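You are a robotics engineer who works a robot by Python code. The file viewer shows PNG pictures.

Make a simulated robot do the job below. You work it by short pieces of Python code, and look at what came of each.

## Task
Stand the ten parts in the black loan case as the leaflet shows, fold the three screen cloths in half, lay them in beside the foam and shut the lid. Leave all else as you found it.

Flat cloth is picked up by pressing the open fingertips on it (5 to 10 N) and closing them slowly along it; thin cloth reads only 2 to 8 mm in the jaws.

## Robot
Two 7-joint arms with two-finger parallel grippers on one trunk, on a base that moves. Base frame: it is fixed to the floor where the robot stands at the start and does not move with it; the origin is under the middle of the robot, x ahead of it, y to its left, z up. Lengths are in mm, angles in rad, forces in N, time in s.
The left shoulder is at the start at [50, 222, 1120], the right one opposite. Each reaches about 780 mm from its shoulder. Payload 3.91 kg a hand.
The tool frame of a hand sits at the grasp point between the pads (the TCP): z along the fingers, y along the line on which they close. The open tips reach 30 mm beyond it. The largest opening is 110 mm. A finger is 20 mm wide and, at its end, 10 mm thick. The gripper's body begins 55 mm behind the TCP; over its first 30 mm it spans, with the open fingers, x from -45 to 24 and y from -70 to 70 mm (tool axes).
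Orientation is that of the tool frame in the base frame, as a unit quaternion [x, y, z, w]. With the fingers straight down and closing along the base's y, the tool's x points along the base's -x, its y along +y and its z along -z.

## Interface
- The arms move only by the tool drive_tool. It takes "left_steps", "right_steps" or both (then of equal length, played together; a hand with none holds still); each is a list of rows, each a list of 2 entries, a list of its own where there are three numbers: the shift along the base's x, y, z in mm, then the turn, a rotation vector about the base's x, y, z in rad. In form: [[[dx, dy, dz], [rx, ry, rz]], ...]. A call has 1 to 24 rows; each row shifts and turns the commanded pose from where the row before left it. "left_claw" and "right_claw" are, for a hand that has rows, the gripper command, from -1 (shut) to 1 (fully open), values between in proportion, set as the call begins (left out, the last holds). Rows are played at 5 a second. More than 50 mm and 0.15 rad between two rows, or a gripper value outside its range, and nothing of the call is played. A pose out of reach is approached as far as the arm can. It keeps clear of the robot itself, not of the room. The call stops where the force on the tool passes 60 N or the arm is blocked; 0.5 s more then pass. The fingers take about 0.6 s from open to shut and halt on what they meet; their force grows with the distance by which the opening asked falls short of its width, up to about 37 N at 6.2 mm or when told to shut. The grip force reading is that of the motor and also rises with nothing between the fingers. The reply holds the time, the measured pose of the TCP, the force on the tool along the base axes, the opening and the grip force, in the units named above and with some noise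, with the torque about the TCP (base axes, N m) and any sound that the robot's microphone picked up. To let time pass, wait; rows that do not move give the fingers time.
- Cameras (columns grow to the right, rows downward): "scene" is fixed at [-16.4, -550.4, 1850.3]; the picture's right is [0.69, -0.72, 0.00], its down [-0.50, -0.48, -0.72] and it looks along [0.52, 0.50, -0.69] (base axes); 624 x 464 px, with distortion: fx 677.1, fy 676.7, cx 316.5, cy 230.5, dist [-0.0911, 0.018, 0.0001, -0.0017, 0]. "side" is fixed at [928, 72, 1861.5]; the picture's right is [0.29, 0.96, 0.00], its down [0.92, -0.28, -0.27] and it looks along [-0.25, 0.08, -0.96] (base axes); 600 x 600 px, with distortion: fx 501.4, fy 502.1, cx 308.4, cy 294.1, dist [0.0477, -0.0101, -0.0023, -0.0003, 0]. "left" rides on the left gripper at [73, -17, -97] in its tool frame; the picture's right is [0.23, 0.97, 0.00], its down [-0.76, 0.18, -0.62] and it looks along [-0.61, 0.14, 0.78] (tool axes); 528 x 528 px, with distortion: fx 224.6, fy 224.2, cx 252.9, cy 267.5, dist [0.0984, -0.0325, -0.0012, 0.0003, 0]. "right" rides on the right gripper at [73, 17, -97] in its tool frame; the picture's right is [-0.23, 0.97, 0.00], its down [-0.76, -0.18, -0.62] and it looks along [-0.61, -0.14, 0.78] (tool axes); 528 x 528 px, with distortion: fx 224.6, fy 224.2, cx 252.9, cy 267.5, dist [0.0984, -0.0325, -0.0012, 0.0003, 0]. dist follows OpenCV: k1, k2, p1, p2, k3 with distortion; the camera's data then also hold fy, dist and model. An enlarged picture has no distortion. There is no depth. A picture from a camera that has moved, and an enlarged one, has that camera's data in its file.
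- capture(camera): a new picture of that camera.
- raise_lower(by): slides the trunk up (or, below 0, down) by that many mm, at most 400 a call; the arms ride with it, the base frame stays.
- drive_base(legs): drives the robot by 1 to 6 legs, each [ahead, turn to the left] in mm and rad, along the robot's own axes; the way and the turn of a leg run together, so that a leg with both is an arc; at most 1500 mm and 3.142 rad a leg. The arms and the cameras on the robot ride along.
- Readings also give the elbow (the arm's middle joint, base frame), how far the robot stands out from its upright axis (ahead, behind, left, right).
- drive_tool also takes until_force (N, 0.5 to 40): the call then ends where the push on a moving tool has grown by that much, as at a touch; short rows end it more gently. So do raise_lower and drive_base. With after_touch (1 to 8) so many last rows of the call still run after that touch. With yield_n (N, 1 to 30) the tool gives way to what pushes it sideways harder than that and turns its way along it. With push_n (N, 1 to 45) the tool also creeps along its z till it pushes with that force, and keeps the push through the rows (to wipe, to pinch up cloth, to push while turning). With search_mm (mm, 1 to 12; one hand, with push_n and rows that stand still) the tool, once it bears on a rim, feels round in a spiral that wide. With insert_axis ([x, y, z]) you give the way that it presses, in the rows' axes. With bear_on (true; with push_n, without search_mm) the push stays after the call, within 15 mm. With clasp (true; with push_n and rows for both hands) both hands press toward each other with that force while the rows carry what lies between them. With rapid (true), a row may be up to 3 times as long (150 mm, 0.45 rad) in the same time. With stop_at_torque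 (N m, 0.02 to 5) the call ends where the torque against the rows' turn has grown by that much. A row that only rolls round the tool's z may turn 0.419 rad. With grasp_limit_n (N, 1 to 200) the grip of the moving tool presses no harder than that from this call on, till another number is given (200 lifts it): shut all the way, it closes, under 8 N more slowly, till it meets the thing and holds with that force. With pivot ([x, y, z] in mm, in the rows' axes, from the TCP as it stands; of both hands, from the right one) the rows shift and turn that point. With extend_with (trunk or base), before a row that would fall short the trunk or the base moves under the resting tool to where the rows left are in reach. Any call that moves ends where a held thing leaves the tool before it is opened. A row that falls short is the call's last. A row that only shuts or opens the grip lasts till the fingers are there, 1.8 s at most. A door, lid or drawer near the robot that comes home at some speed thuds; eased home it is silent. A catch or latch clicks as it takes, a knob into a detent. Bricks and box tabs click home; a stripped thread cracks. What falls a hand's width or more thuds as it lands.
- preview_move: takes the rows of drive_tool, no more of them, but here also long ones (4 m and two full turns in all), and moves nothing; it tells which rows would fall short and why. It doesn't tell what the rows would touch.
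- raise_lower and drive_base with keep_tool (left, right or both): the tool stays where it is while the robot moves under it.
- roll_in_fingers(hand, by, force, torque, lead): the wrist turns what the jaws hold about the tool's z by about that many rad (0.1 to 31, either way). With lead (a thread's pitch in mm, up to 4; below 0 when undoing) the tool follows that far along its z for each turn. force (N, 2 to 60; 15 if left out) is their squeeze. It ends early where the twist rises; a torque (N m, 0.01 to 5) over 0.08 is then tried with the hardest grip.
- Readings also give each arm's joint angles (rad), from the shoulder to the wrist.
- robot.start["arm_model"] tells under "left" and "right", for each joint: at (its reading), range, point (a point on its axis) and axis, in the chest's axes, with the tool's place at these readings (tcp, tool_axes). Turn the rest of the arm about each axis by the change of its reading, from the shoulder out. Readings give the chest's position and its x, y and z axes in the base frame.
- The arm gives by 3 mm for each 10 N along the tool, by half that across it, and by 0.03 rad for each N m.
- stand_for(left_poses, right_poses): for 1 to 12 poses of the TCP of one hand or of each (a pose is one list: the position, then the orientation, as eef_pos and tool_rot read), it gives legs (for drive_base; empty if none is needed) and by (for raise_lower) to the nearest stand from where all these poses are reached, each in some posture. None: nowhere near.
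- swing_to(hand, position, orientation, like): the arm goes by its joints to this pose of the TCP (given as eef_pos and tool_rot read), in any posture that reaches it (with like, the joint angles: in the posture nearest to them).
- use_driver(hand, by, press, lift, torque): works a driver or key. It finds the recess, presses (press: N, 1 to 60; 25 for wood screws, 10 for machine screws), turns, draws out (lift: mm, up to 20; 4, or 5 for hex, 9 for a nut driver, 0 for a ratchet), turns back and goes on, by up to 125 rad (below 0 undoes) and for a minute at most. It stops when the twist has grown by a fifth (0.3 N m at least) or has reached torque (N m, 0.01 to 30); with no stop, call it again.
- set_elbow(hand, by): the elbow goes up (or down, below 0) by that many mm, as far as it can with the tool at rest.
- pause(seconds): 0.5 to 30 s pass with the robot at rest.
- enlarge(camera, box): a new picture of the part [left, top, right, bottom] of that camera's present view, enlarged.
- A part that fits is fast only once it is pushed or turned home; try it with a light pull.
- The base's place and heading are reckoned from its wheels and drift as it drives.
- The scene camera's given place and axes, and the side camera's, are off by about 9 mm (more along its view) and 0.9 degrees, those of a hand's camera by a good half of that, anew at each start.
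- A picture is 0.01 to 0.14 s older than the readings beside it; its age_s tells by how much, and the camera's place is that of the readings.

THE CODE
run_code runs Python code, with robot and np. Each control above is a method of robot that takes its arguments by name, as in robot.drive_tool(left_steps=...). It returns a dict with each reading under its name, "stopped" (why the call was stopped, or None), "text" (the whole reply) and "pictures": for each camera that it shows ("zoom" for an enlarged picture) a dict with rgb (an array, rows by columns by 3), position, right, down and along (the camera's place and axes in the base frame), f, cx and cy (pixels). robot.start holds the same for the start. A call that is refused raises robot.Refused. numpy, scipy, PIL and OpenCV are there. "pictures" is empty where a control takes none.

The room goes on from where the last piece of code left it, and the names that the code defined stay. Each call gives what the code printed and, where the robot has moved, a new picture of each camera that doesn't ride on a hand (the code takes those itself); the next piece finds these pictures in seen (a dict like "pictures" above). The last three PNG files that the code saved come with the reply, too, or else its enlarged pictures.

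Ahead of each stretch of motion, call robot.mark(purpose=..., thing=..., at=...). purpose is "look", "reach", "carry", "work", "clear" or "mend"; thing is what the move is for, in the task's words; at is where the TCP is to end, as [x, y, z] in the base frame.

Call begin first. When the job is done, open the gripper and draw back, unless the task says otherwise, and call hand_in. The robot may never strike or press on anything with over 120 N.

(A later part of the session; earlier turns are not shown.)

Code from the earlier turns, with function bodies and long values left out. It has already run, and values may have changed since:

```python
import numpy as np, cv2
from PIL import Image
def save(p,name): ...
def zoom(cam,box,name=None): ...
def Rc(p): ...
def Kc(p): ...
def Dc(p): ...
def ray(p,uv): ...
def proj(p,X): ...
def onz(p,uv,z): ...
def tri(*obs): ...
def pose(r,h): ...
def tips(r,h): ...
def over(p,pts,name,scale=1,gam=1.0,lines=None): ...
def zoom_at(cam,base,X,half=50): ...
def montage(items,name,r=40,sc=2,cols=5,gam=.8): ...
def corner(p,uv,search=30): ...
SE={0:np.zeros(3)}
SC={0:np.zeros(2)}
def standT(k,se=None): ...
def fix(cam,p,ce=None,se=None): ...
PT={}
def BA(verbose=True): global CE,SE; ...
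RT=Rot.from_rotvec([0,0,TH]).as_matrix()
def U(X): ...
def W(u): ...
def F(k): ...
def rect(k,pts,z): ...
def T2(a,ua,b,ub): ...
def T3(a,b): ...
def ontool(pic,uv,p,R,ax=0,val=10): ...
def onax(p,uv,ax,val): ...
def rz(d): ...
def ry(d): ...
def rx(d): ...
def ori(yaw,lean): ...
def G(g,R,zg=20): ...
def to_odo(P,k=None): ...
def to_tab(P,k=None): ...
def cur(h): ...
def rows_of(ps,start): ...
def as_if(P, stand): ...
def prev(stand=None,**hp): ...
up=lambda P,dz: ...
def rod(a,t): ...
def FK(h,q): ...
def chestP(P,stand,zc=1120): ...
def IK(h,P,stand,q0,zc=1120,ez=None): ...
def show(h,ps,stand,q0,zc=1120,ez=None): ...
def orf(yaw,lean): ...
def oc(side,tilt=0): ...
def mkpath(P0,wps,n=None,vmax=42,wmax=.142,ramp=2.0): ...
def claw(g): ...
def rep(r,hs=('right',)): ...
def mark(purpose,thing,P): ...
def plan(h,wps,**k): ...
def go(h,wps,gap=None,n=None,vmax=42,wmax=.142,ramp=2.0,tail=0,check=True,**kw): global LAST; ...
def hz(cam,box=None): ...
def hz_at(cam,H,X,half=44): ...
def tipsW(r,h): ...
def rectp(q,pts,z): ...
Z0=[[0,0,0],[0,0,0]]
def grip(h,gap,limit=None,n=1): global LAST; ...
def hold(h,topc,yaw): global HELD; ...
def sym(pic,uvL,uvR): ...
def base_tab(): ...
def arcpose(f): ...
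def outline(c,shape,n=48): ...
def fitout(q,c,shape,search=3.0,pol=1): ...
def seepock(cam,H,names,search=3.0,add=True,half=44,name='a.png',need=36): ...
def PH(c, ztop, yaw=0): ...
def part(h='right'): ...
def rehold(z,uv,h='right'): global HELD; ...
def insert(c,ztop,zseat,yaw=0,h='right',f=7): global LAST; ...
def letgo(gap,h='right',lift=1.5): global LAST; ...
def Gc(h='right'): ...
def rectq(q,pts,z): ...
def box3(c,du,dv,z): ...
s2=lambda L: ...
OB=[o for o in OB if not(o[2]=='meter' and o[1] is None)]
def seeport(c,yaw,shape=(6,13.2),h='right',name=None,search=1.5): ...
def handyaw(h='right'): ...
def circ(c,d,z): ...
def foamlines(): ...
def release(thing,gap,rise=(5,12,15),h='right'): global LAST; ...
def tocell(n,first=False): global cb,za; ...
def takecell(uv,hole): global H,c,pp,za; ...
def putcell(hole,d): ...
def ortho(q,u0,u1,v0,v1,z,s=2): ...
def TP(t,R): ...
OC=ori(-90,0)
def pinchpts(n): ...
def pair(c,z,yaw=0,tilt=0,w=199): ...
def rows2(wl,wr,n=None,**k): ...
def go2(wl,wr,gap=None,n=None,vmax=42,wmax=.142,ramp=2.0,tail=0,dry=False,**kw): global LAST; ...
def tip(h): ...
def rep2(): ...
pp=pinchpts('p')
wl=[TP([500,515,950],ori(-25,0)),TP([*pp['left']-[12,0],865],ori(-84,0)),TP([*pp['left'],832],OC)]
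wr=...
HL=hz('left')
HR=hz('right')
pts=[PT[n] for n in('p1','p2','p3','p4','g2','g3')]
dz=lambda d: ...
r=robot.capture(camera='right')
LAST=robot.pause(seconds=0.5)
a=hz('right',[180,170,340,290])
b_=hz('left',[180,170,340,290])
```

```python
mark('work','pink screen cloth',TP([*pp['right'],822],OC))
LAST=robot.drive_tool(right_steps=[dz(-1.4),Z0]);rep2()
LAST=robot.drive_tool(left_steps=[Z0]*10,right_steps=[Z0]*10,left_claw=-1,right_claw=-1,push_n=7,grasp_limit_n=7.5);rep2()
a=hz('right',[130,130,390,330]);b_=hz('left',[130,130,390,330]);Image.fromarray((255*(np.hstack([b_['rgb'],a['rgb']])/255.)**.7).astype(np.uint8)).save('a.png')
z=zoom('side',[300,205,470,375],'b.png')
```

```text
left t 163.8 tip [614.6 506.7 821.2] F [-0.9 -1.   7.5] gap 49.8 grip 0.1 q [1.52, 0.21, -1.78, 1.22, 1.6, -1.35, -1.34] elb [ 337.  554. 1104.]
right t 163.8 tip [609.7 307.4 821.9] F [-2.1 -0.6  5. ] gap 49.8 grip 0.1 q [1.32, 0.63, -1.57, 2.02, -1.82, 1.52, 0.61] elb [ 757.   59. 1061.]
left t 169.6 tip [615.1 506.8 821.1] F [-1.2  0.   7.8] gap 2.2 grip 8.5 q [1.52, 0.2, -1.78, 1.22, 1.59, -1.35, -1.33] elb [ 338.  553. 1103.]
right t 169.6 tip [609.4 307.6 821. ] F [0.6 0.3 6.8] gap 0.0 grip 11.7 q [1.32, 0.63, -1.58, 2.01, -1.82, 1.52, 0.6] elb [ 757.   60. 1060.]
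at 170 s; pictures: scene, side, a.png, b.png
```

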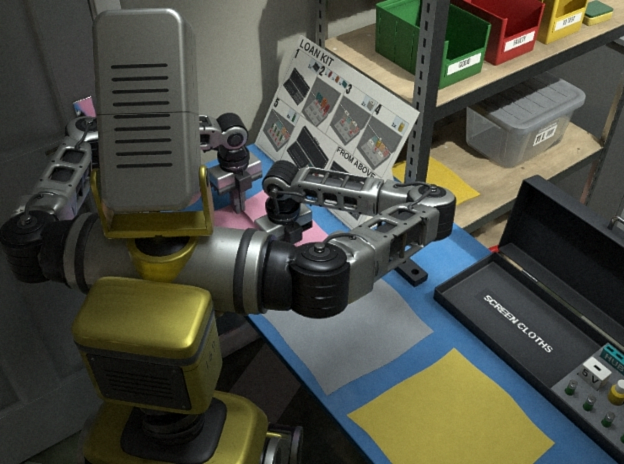

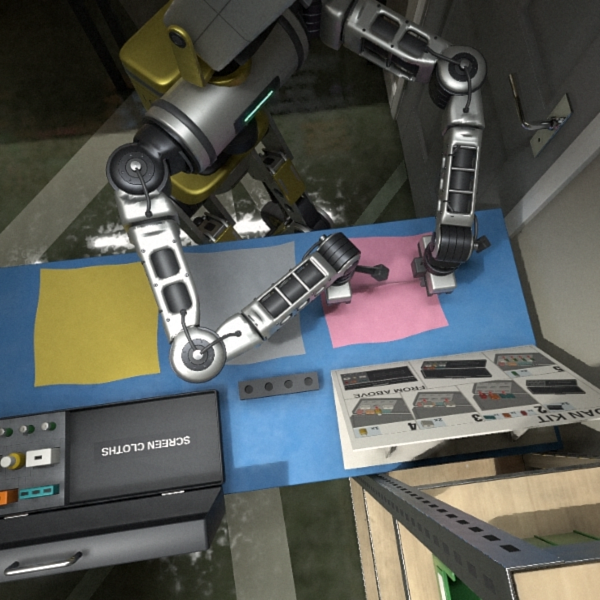

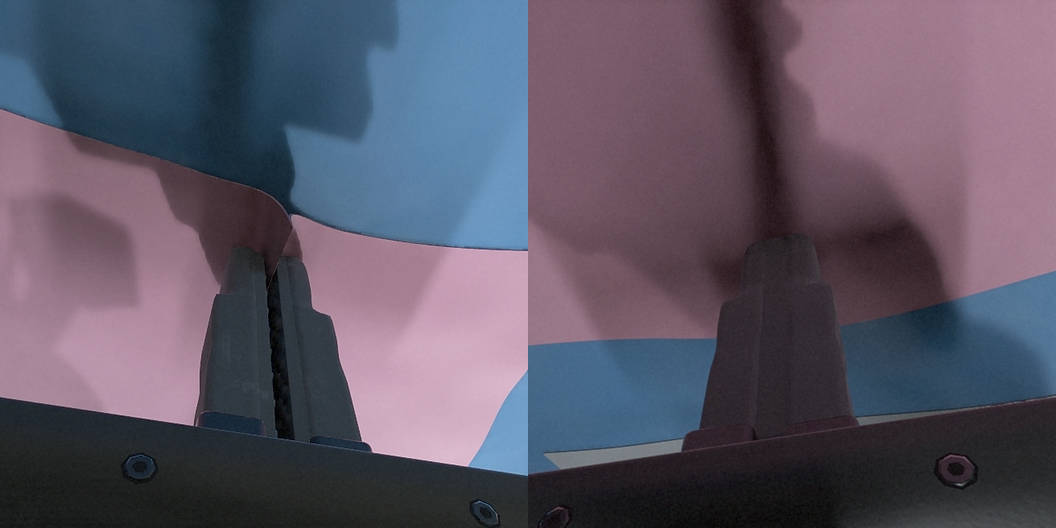

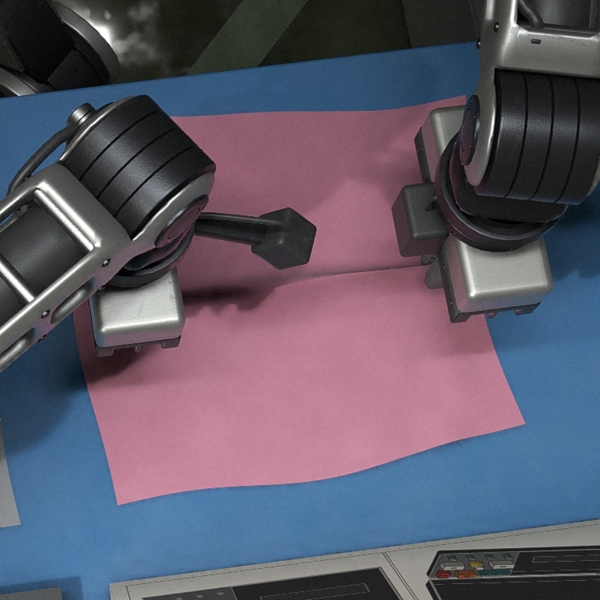

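```python
mark('mend','pink screen cloth',TP([*pp['right'],821],OC))
LAST=robot.drive_tool(right_steps=[dz(5),Z0,Z0],right_claw=claw(50),grasp_limit_n=30);rep2()
t_=tip('right')
LAST=robot.drive_tool(right_steps=[dz(-3),dz(818.8-t_[2]+3),Z0,Z0]);rep2()
a=hz('right',[130,130,390,330]);save(a,'a.png')
```

```text
left t 170.3 tip [615.2 506.8 821.1] F [-1.3  0.1  7.9] gap 2.2 grip 8.8 q [1.52, 0.2, -1.78, 1.22, 1.59, -1.35, -1.33] elb [ 338.  553. 1103.]
right t 170.3 tip [609.2 307.7 825.3] F [-1.2  0.6  3.7] gap 50.2 grip 0.1 q [1.33, 0.63, -1.57, 2.02, -1.81, 1.53, 0.6] elb [ 757.   60. 1062.]
left t 171.2 tip [615.1 506.8 821.1] F [-1.   0.3  7.9] gap 2.2 grip 8.3 q [1.52, 0.2, -1.78, 1.22, 1.59, -1.35, -1.33] elb [ 338.  553. 1103.]
right t 171.2 tip [609.2 307.8 821. ] F [-1.  -0.2  7. ] gap 50.2 grip 0.4 q [1.32, 0.63, -1.57, 2.01, -1.82, 1.52, 0.6] elb [ 757.   60. 1060.]
at 171 s; pictures: scene, side, a.png
```

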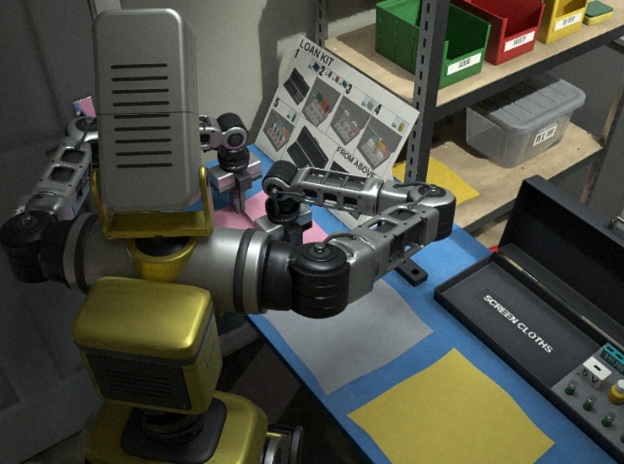

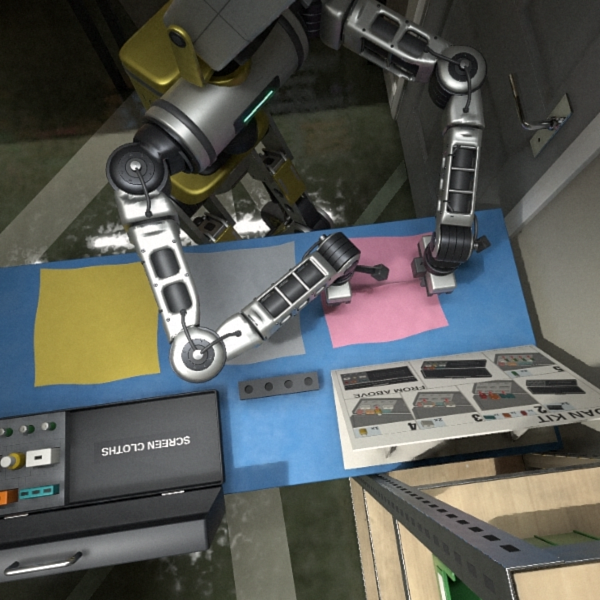

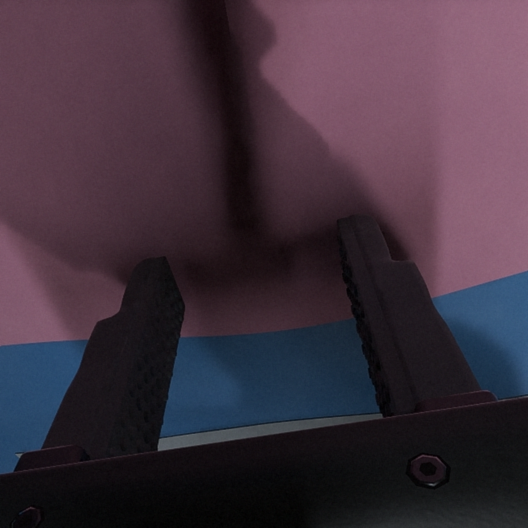

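```python
LAST=robot.drive_tool(right_steps=[dz(-1),Z0,Z0],push_n=12);rep2()
assert LAST['right_ft_force'][2]>10
LAST=robot.drive_tool(right_steps=[Z0]*3,right_claw=-1,push_n=12,grasp_limit_n=7.5);rep2()
a=hz('right',[130,130,390,330]);Image.fromarray((255*(a['rgb']/255.)**.7).astype(np.uint8)).save('a.png')
z=zoom('side',[300,205,470,375],'b.png')
```

```text
left t 172.1 tip [615.1 506.8 821.1] F [-1.8  0.1  8.5] gap 2.2 grip 7.9 q [1.52, 0.2, -1.77, 1.22, 1.59, -1.35, -1.34] elb [ 338.  553. 1103.]
right t 172.1 tip [609.2 307.7 820.9] F [-1.  -0.7 10.7] gap 50.2 grip 0.3 q [1.32, 0.63, -1.57, 2.01, -1.82, 1.52, 0.6] elb [ 757.   60. 1060.]
left t 176.9 tip [615.1 506.7 821.1] F [-1.   0.3  7.2] gap 2.2 grip 8.9 q [1.52, 0.2, -1.77, 1.22, 1.59, -1.35, -1.34] elb [ 338.  553. 1103.]
right t 176.9 tip [609.5 308.6 820.9] F [-4.4 -1.4 13. ] gap 2.0 grip 21.8 q [1.31, 0.63, -1.57, 2.01, -1.82, 1.52, 0.6] elb [ 757.   59. 1059.]
at 177 s; pictures: scene, side, a.png, b.png
```

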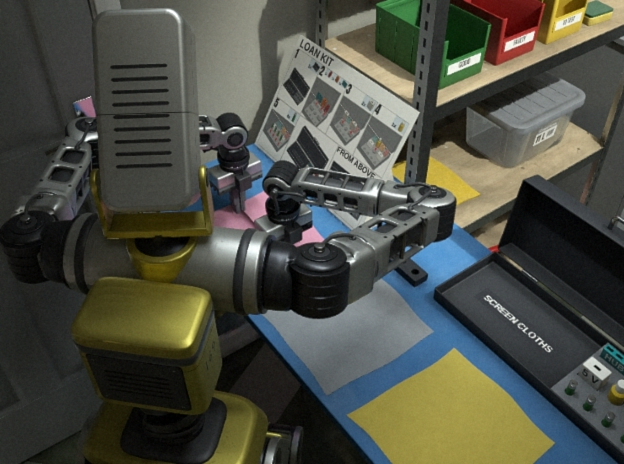

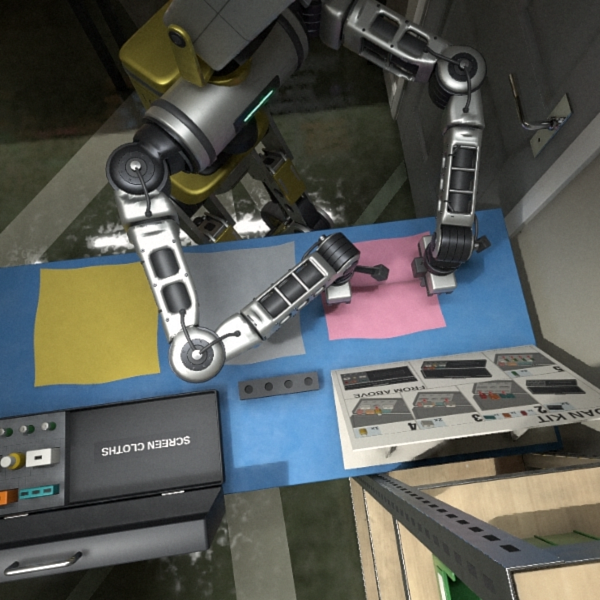

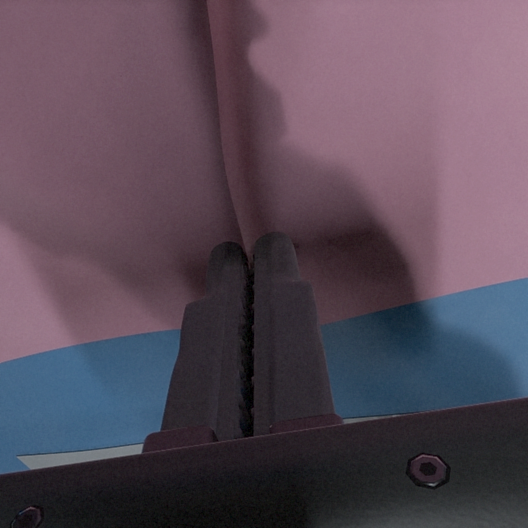

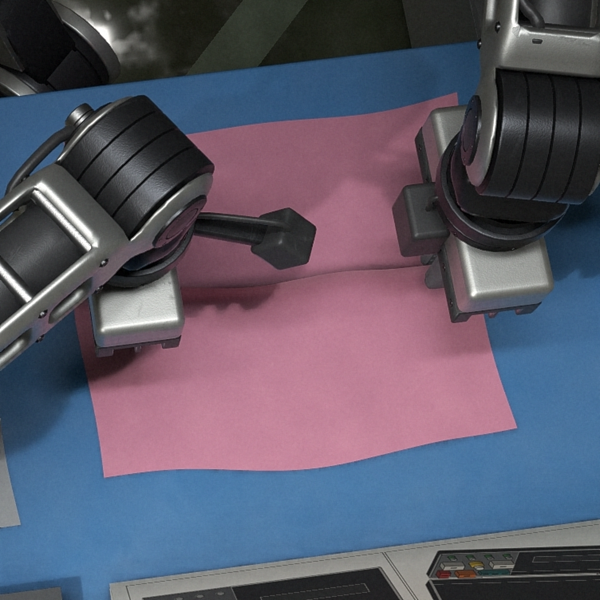

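```python
def shift2(wps,vmax=20,ramp=2.0,**kw):
    P={h:cur(h) for h in('left','right')}
    go2([(P['left'][0]+np.array(w,float),P['left'][1]) for w in wps],[(P['right'][0]+np.array(w,float),P['right'][1]) for w in wps],vmax=vmax,ramp=ramp,**kw)
mark('work','pink screen cloth',(cur('right')[0]+[-10,0,150],OC))
shift2([(0,0,80),(-10,0,150)],vmax=18,left_claw=-1,right_claw=-1,grasp_limit_n=18)
z=zoom('side',[290,185,490,385],'b.png');z=zoom('scene',[190,110,350,290],'c.png')
a=hz('right');b_=hz('left');Image.fromarray((255*(np.hstack([b_['rgb'],a['rgb']])/255.)**.8).astype(np.uint8)).save('a.png')
```

```text
left t 179.6 tip [604.2 506.5 967.7] F [ 0.  -0.2 -0.7] gap 2.0 grip 18.5 q [1.75, 0.26, -1.63, 1.31, 1.74, -1.6, -1.31] elb [ 321.  560. 1175.]
right t 179.6 tip [599.9 308.  966.2] F [-1.2  1.2  0.6] gap 2.0 grip 21.4 q [1.57, 0.6, -1.35, 2.05, -1.47, 1.76, 0.67] elb [ 761.   74. 1127.]
at 180 s; pictures: scene, side, b.png, c.png, a.png
```

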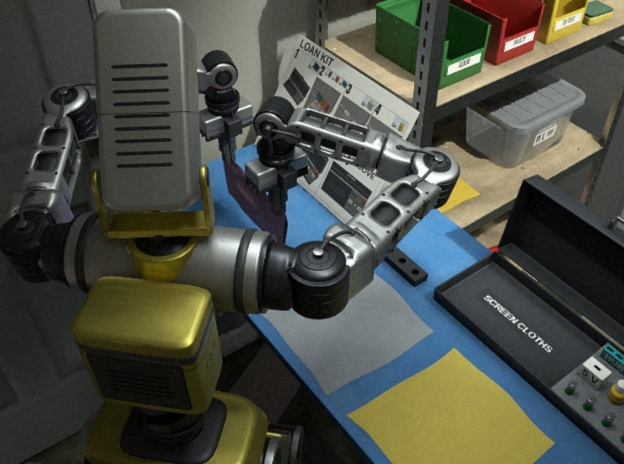

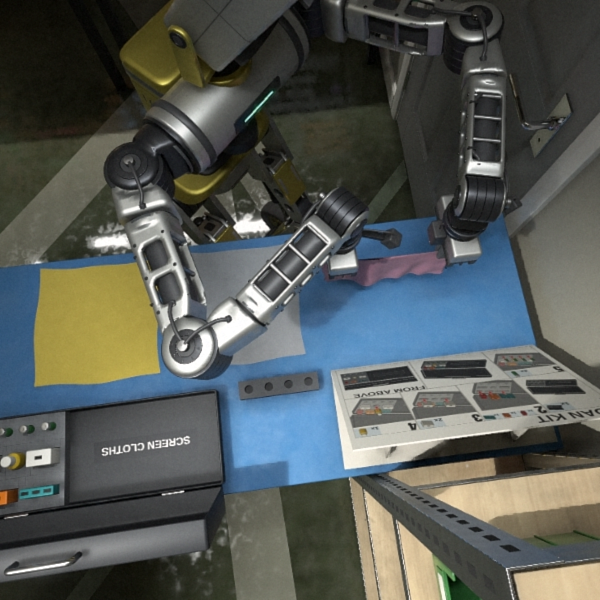

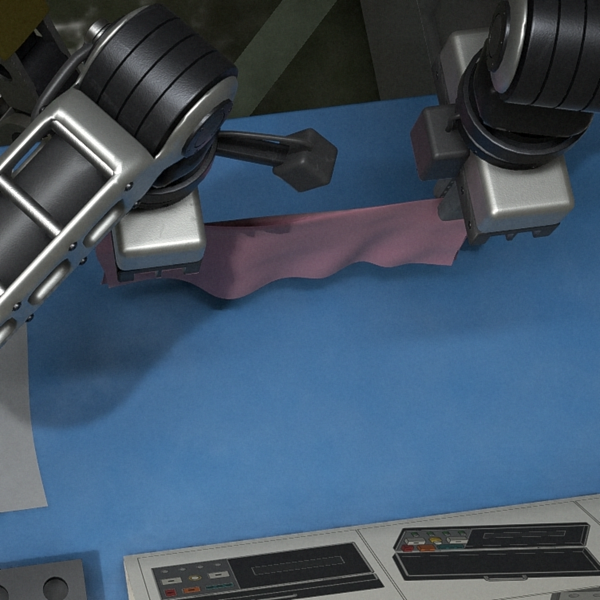

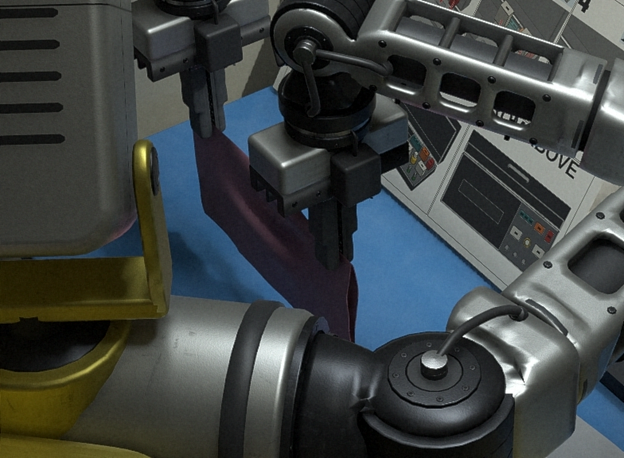

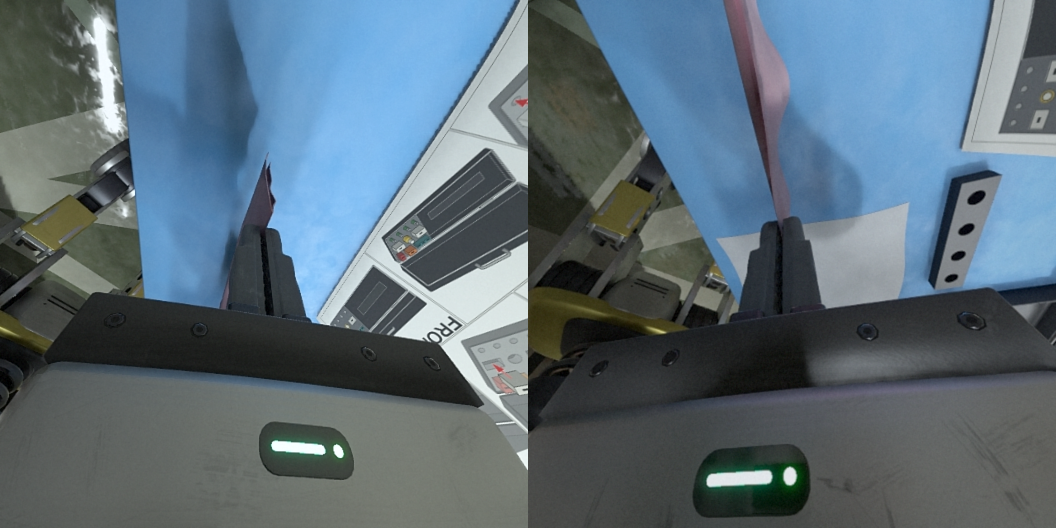

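```python
zs=zoom('scene',[190,110,350,290]);zt_=zoom('side',[290,185,490,385])
X,e=tri((fix('scene',zs),(204,209)),(fix('side',zt_),(452,265)),(fix('left',b_),(268,155)));print('hem corner',U(X),e)
zl=hz('left',[224,130,312,240]);save(zl,'a.png')
bt=base_tab();adv=42;turn=-14-bt[2]
def ride(P,f):
    a=np.radians(turn*f);h0=np.radians(bt[2]);d=2*(adv/np.radians(turn))*np.sin(a/2) if f else 0
    s=np.array([bt[0]+d*np.cos(h0+a/2),bt[1]+d*np.sin(h0+a/2),0]);return s+rz(turn*f)@(P-np.array([bt[0],bt[1],0]))
for f in(0,.2,.4,.5,.6,.7,.8,1): print(f,'base',ride(np.array([bt[0],bt[1],0]),f)[:2],'L',ride(tip('left'),f),'hem',ride(U(X),f),'cam',ride(tip('left')+[-17,107,130],f),'housing',ride(tip('left')+[65,24,85],f),'R',ride(tip('right'),f))
```

```text
hem corner [610.3 536.  855.8] [3.8, 3.6, 0.3]
0 base [278.  123.8] L [604.2 506.5 967.7] hem [610.3 536.  855.8] cam [ 587.2  613.5 1097.7] housing [ 669.2  530.5 1052.7] R [599.9 308.  966.2]
0.2 base [284.5 129.1] L [681.9 437.1 967.7] hem [694.  464.7 855.8] cam [ 687.1  545.4 1097.7] housing [ 750.5  447.4 1052.7] R [637.2 243.6 966.2]
0.4 base [291.9 132.9] L [743.9 353.4 967.7] hem [761.4 377.9 855.8] cam [ 771.1  458.2 1097.7] housing [ 813.1  349.4 1052.7] R [660.6 173.1 966.2]
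0.5 base [295.9 134.2] L [768.1 307.1 967.7] hem [788.  329.8 855.8] cam [ 805.9  408.7 1097.7] housing [ 836.5  296.1 1052.7] R [666.8 136.3 966.2]
0.6 base [300.  135.1] L [787.5 258.7 967.7] hem [809.6 279.1 855.8] cam [ 835.5  355.8 1097.7] housing [ 854.4  240.7 1052.7] R [669.1  99.2 966.2]
0.7 base [304.2 135.6] L [801.8 208.5 967.7] hem [825.8 226.6 855.8] cam [ 859.5  300.2 1097.7] housing [ 866.5  183.7 1052.7] R [667.7  62.  966.2]
0.8 base [308.4 135.7] L [810.8 157.1 967.7] hem [836.6 172.6 855.8] cam [ 877.6  242.4 1097.7] housing [ 872.6  125.8 1052.7] R [662.4  25.1 966.2]
1 base [316.7 134.5] L [812.9  52.9 967.7] hem [841.3  62.8 855.8] cam [ 895.7  122.7 1097.7] housing [ 867.     9.6 1052.7] R [640.7 -46.  966.2]
at 180 s; pictures: a.png
```

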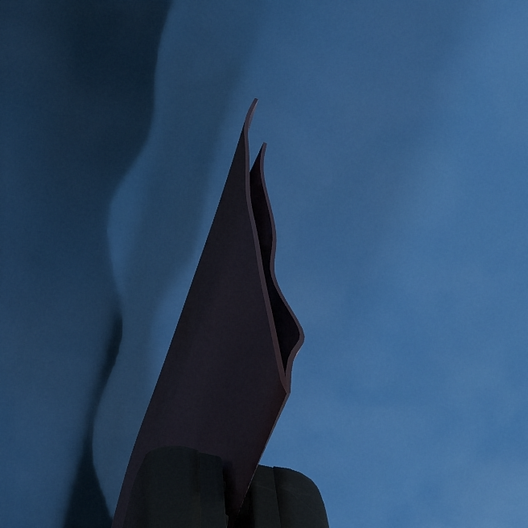

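```python
sh=np.array([-38,-47,12.])
pe=ride(tip('right')+sh,1);mark('carry','pink screen cloth',TP(pe,OC))
shift2([sh],vmax=22)
LAST=robot.drive_base(legs=[[adv,float(np.radians(turn))]]);rep2()
STAND=2;SC[2]=np.array(LAST['robot x, y, heading'][:2])
Rs,ts=standT(1);c3=np.array([*SC[2],0]);SE[2]=np.r_[(Rs@c3+ts-c3)[:2],SE[1][2]]
print(base_tab(),LAST['stands out'])
HL=hz('left');HR=hz('right')
pts=[PT[n] for n in('g1','g2','g3','g4','y1','y2','y3','y4')]
over(fix('left',HL),pts,'a.png',gam=.8,scale=2);over(fix('right',HR),pts,'b.png',gam=.8,scale=2)
```

```text
left t 181.8 tip [566.6 459.4 979.7] F [ 1.   0.9 -0.8] gap 2.0 grip 18.3 q [1.8, 0.34, -1.61, 1.58, 1.78, -1.6, -1.11] elb [ 301.  570. 1187.]
right t 181.8 tip [561.7 260.9 977.8] F [-1.1  0.8  1.5] gap 2.0 grip 21.5 q [1.6, 0.64, -1.3, 2.26, -1.37, 1.77, 0.86] elb [ 763.   62. 1135.]
left t 184.9 tip [753.3  57.2 979.6] F [-1.2 -1.9  0.2] gap 2.0 grip 18.1 q [1.8, 0.34, -1.61, 1.59, 1.78, -1.6, -1.11] elb [ 713.  343. 1187.]
right t 184.9 tip [580.  -40.5 977.7] F [-1.4  2.7  1.7] gap 2.0 grip 21.6 q [1.59, 0.64, -1.3, 2.26, -1.37, 1.77, 0.86] elb [ 509. -315. 1135.]
(np.float64(314.6179054558225), np.float64(135.84871172330853), np.float64(-14.921415617482339)) [500.0, 290.0, 360.0, 450.0]
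at 185 s; pictures: scene, side, a.png, b.png
```

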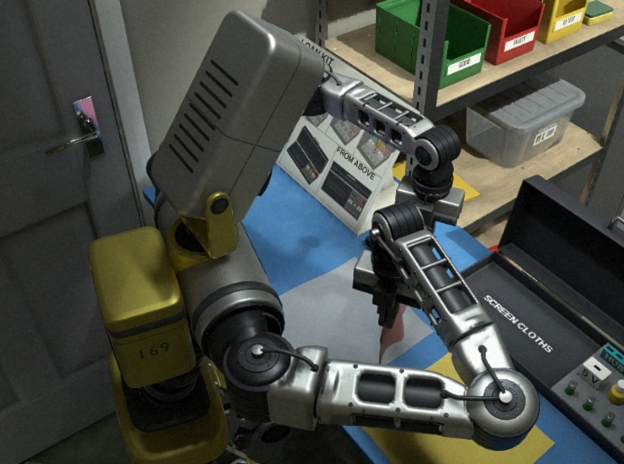

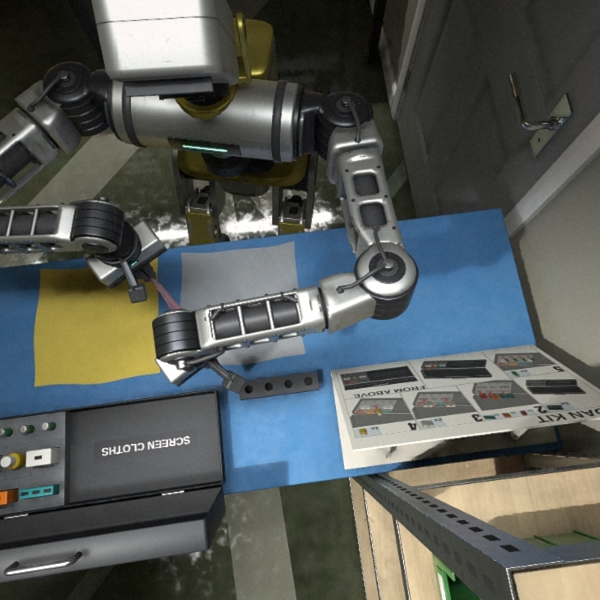

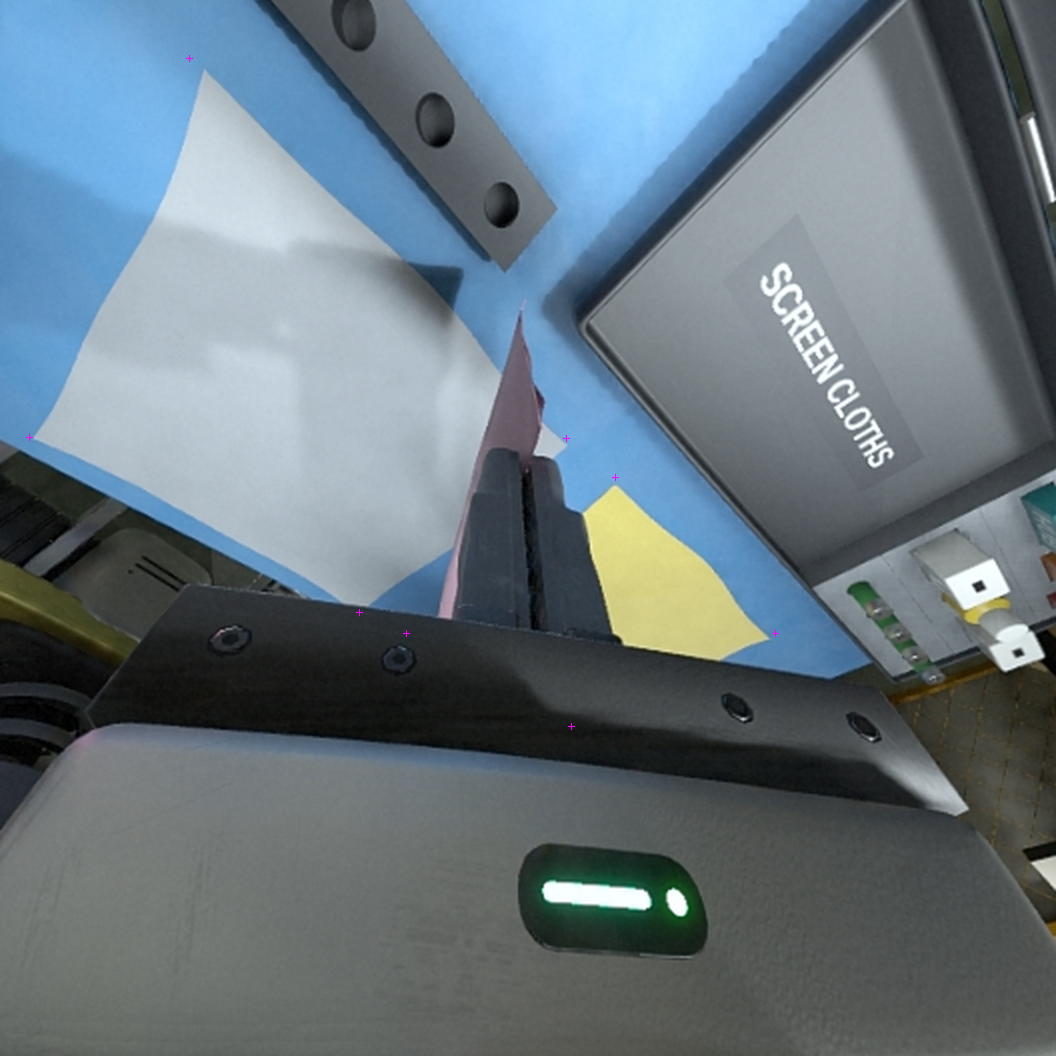

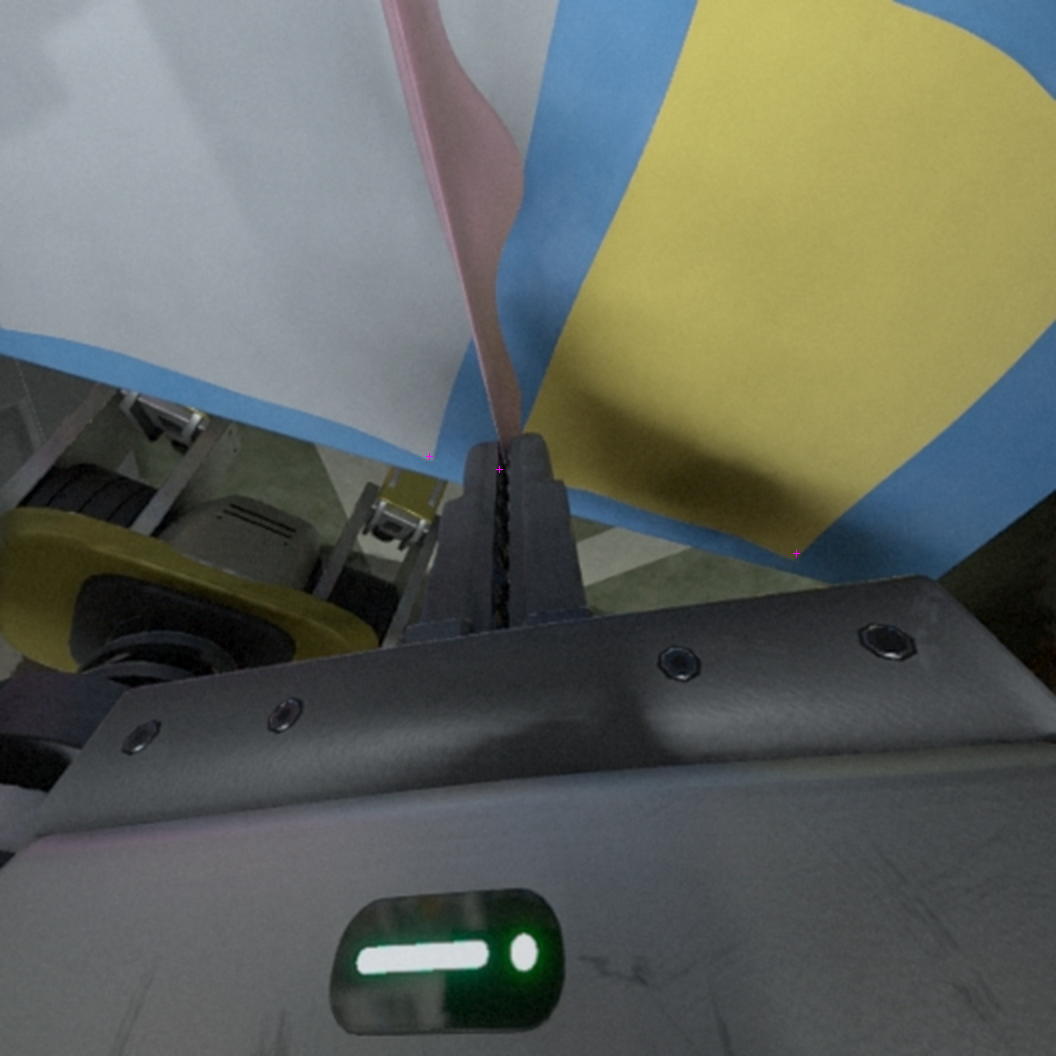

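```python
it=[]
for h,Hh,lst in(('left',HL,{'g3':(204,69),'g2':(35,437),'g4':(567,446),'y3':(615,485),'y4':(771,639)}),('right',HR,{'g1':(434,460),'y1':(797,560)})):
    for n,uv in lst.items():
        X=onz(fix(h,Hh),s2([uv])[0],PT[n][2]);z=hz_at(h,Hh,X);c=corner(z,proj(fix(h,z),X),12);OB.append([h,z,n,c,1.5]);it.append((h+n,z,c))
montage(it,'a.png',cols=4)
BA();print(base_tab(),tip('left'),tip('right'))
q=fix('side',zoom('side',[50,375,235,560]))
Image.fromarray((255*(ortho(q,770,990,-280,80,823,3)/255.)**.6).astype(np.uint8)).save('b.png')
```

```text
cost 32.9 358 {'tab': np.float64(819.2), 'foam': np.float64(843.5), 'bat': np.float64(870.9)}
scene [ 1.  -3.4  6.8] [0.34, -0.57, -0.12]
side [-6.7  3.8  5.6] [0.54, 0.09, 0.14]
left [-4.8 -1.5 -5.4] [0.04, 0.46, 0.23]
right [-0.5  1.   3.2] [-0.25, -0.5, -0.04]
stand 1 [6.2 2.2] -0.52
stand 2 [6.7 1.7] 0.27
worst mm [(np.float64(0.9), 'scene', 'c1BR', 0), (np.float64(0.8), 'scene', 'huFR', 0), (np.float64(0.8), 'right', 'g1', 2), (np.float64(0.6), 'scene', 'fBL', 0), (np.float64(0.6), 'scene', 'c1FR', 0), (np.float64(0.6), 'right', 'y1', 2)]
(np.float64(315.55106370797193), np.float64(136.27981819332865), np.float64(-14.175781147329324)) [755.2  63.4 979.6] [583.2 -36.6 977.7]
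at 186 s; pictures: a.png, b.png
```

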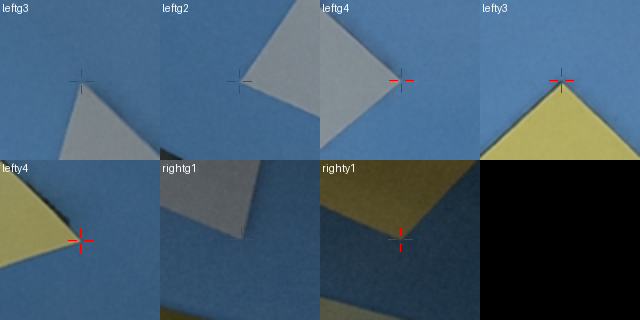

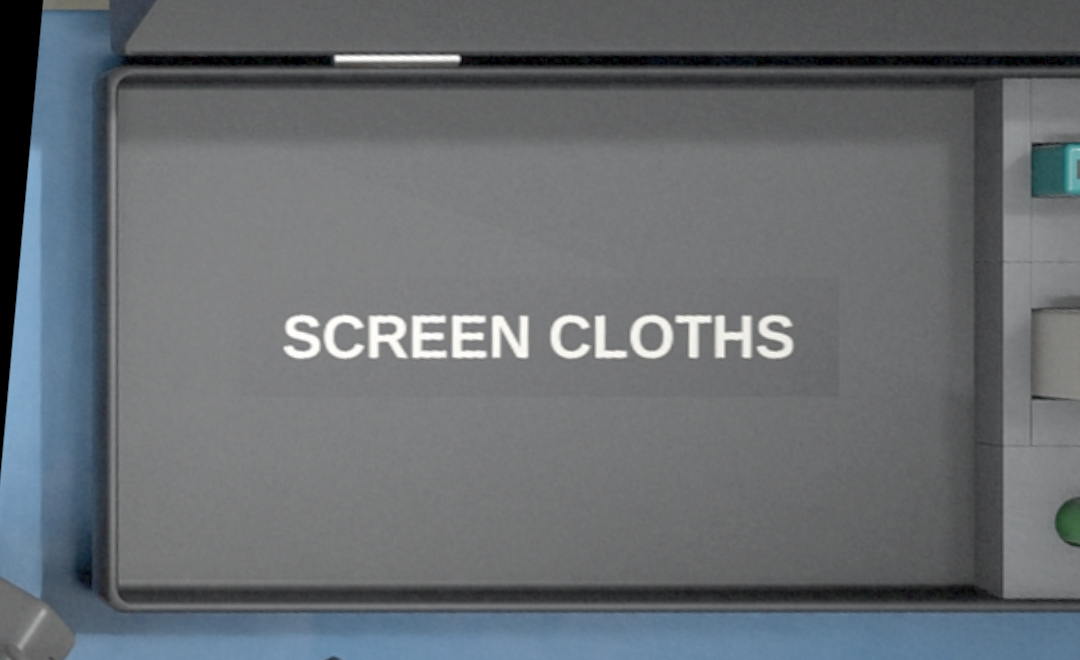

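```python
def grab_pair():
    global OFF
    P=pairnow();OFF={h:(P[1].T@(cur(h)[0]-P[0]),P[1].T@cur(h)[1]) for h in('left','right')}
def pairnow(tilt=0):
    a,b_=tip('left'),tip('right');d=a-b_;return (a+b_)/2,rz(np.degrees(np.arctan2(d[1],d[0]))-90)@ry(-tilt)
def PF(u,v,z,yaw=0,tilt=0): return np.array([u,v,z],float),rz(yaw)@ry(-tilt)
def gopair(P0,wps,vmax=34,wmax=.1,ramp=2.5,tail=0,dry=False,**kw):
    global LAST,PAIR
    path=mkpath(P0,wps,vmax=vmax,wmax=wmax,ramp=ramp);a={}
    for h in('left','right'):
        a[h+'_steps']=rows_of([to_odo((p+R@OFF[h][0],R@OFF[h][1])) for p,R in path],pose(LAST,h))+[Z0]*tail
    t=robot.preview_move(**a)['text']
    if dry: print(len(path),t);return
    assert 'fall short' not in t,t
    LAST=robot.drive_tool(**a,**kw);PAIR=wps[-1];rep2()
grab_pair();P0=pairnow();print(P0[0],OFF)
VB=-102
wp=[PF(790,-55,980,-30,12),PF(905,VB+3,972,-3,28),PF(943,VB,950,0,32)]
gopair(P0,wp+[PF(935,VB,930,0,32),PF(831,VB,833,0,20)],dry=True)
mark('carry','pink screen cloth',TP([943,VB-100,950],OC))
gopair(P0,wp,vmax=28,ramp=3,tail=2)
def look2():
    a=hz('right');b_=hz('left');Image.fromarray((255*(np.hstack([b_['rgb'],a['rgb']])/255.)**.7).astype(np.uint8)).save('a.png')
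    z=zoom('side',[40,360,240,560]);over(z,None,'b.png',gam=.7);z=zoom('scene',[420,200,624,400]);over(z,None,'c.png',gam=.7)
look2()
```

```text
[669.2  13.4 978.7] {'left': (array([-0. , 99.4, 30.9]), array([[-0.,  1.,  0.],
       [ 1.,  0.,  0.],
       [ 0.,  0., -1.]])), 'right': (array([  0.2, -99.6,  29. ]), array([[-0.,  1., -0.],
       [ 1.,  0.,  0.],
       [ 0., -0., -1.]]))}
20 every row is in reach
left t 189.8 tip [942.6  -2.8 950.5] F [-0.1 -0.2  2.3] gap 2.0 grip 18.1 q [1.73, 0.04, -1.81, 1.02, 1.29, -1.28, -0.24] elb [ 705.  257. 1166.]
right t 189.8 tip [ 943.4 -202.3  948.9] F [-1.   5.2  0.9] gap 2.0 grip 21.7 q [1.52, 0.47, -1.41, 1.04, -1.86, 1.14, -1.24] elb [ 550. -275. 1112.]
at 190 s; pictures: scene, side, a.png, b.png, c.png
```

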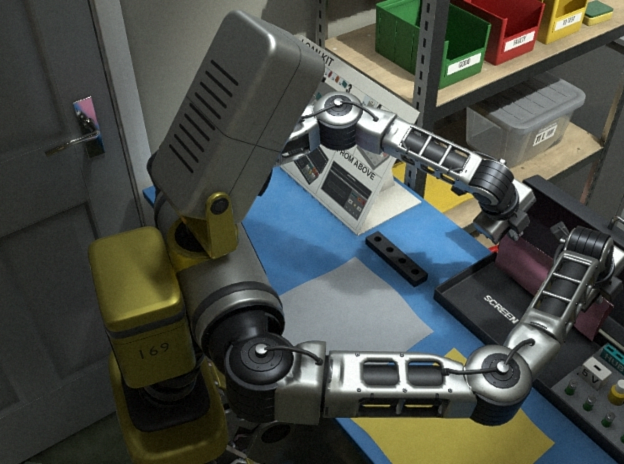

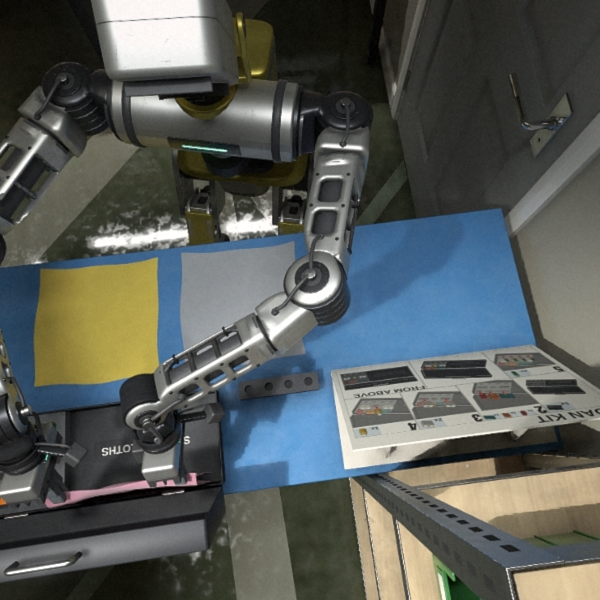

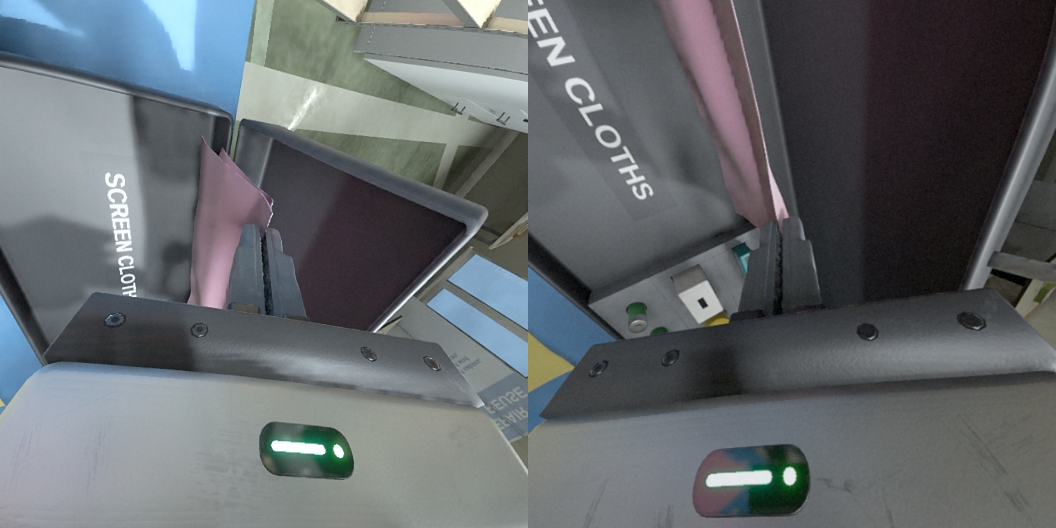

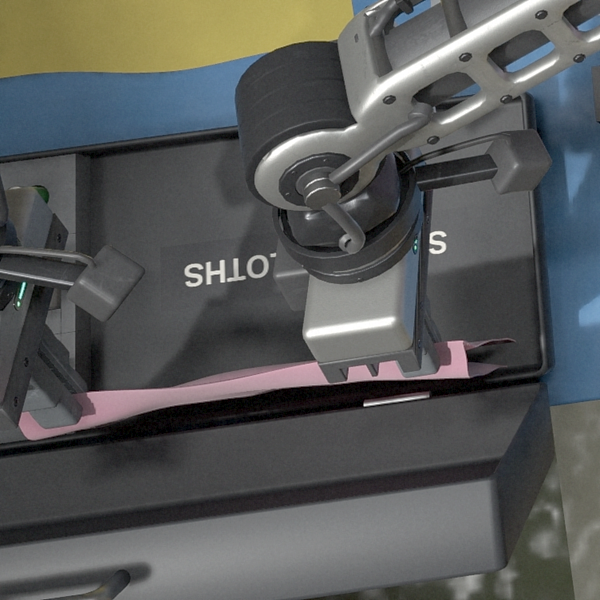

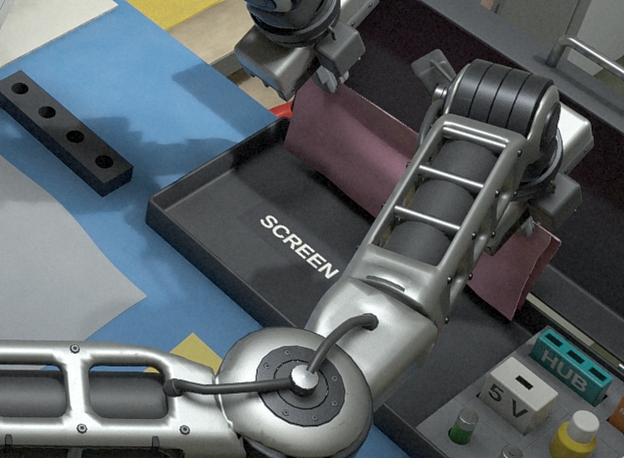

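```python
mark('carry','pink screen cloth',TP([831,VB-100,833],OC))
gopair(PAIR,[PF(941,VB,938,0,32),PF(922,VB,924,0,31),PF(872,VB,877,0,26),PF(831,VB,834,0,21)],vmax=13,ramp=2,tail=1)
look2()
```

```text
left t 193.5 tip [830.6  -2.7 835.6] F [ 1.8 -0.5  2.3] gap 2.0 grip 18.3 q [1.58, 0.09, -1.86, 1.36, 1.26, -1.28, 0.06] elb [ 711.  273. 1120.]
right t 193.5 tip [ 831.2 -200.9  833.1] F [-2.2  2.6  2.3] gap 2.0 grip 21.6 q [1.34, 0.72, -1.5, 1.48, -1.93, 1.16, -1.02] elb [ 494. -325. 1070.]
at 193 s; pictures: scene, side, a.png, b.png, c.png
```

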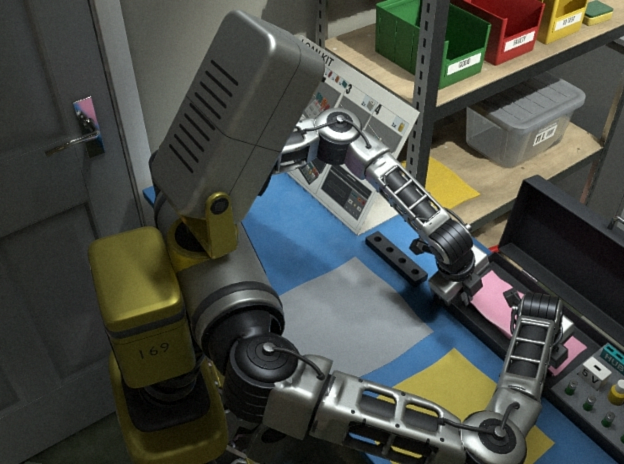

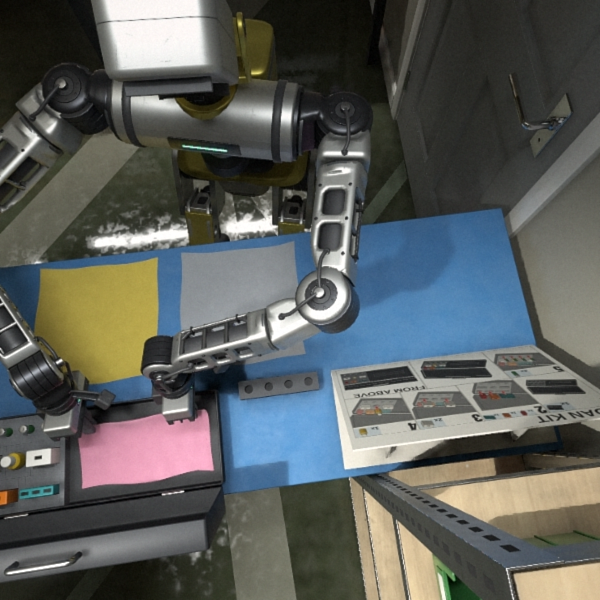

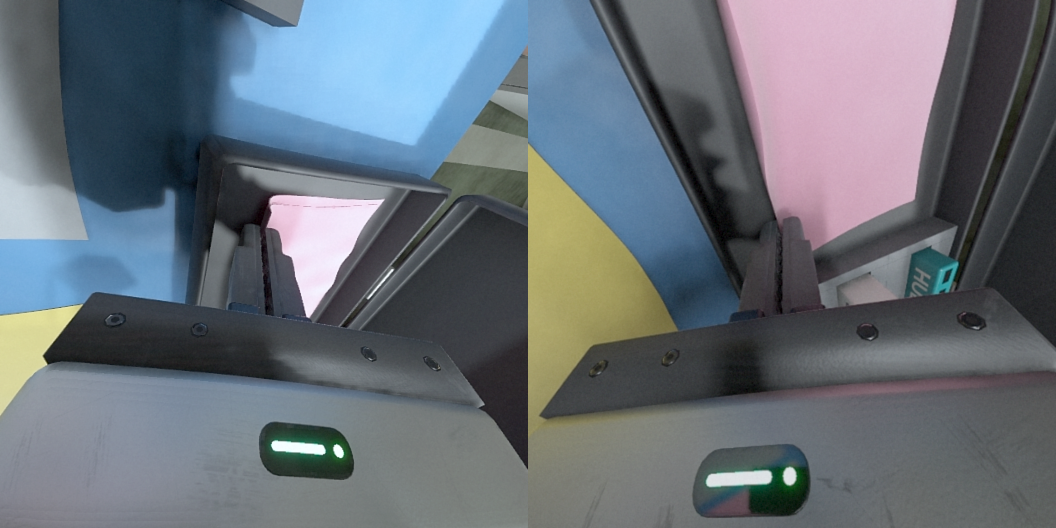

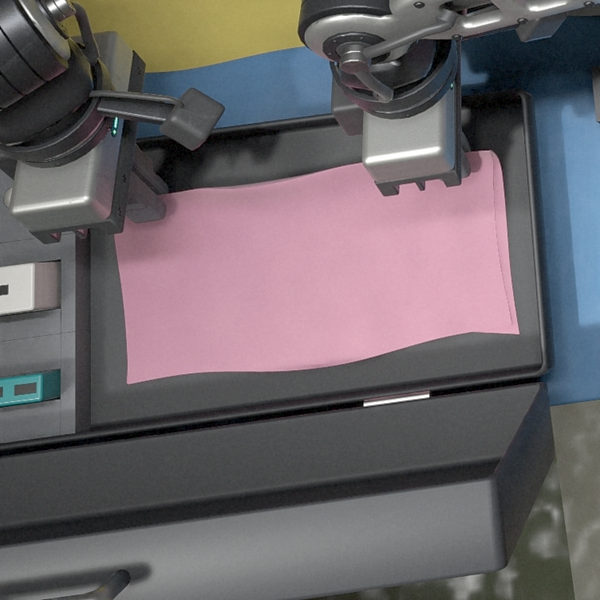

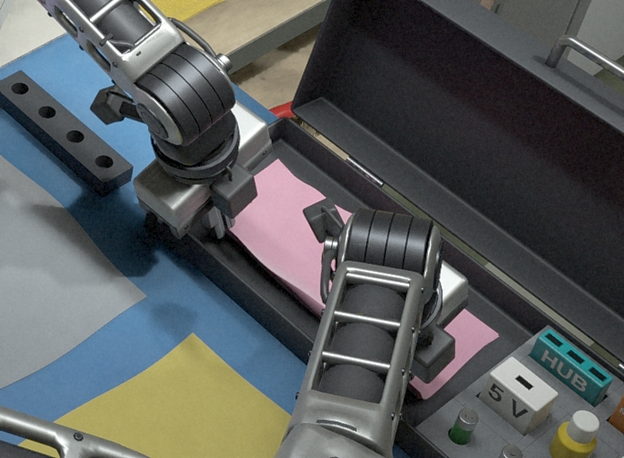

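```python
def release2(thing):
    global LAST
    d=np.array([-np.sin(np.radians(17)),0,np.cos(np.radians(17))]);Rs,_=standT(STAND);dd=Rs.T@RT@d
    rows=[Z0,Z0]+[[(dd*s).tolist(),[0,0,0]] for s in(4,8,12,14,12)]
    mark('clear',thing,(cur('right')[0]+d*50,OC))
    LAST=robot.drive_tool(left_steps=rows,right_steps=rows,left_claw=claw(14),right_claw=claw(14),grasp_limit_n=30);rep2()
release2('pink screen cloth')
look2()
```

```text
left t 195.6 tip [815.7  -2.4 883.6] F [ 0.7 -0.4 -0.6] gap 14.0 grip 0.2 q [1.68, 0.11, -1.82, 1.45, 1.33, -1.36, 0.09] elb [ 712.  279. 1149.]
right t 195.6 tip [ 816.  -201.5  881.1] F [ 1.  3. -1.] gap 14.0 grip 0.0 q [1.41, 0.78, -1.45, 1.59, -1.89, 1.27, -1.0] elb [ 483. -337. 1088.]
at 196 s; pictures: scene, side, a.png, b.png, c.png
```

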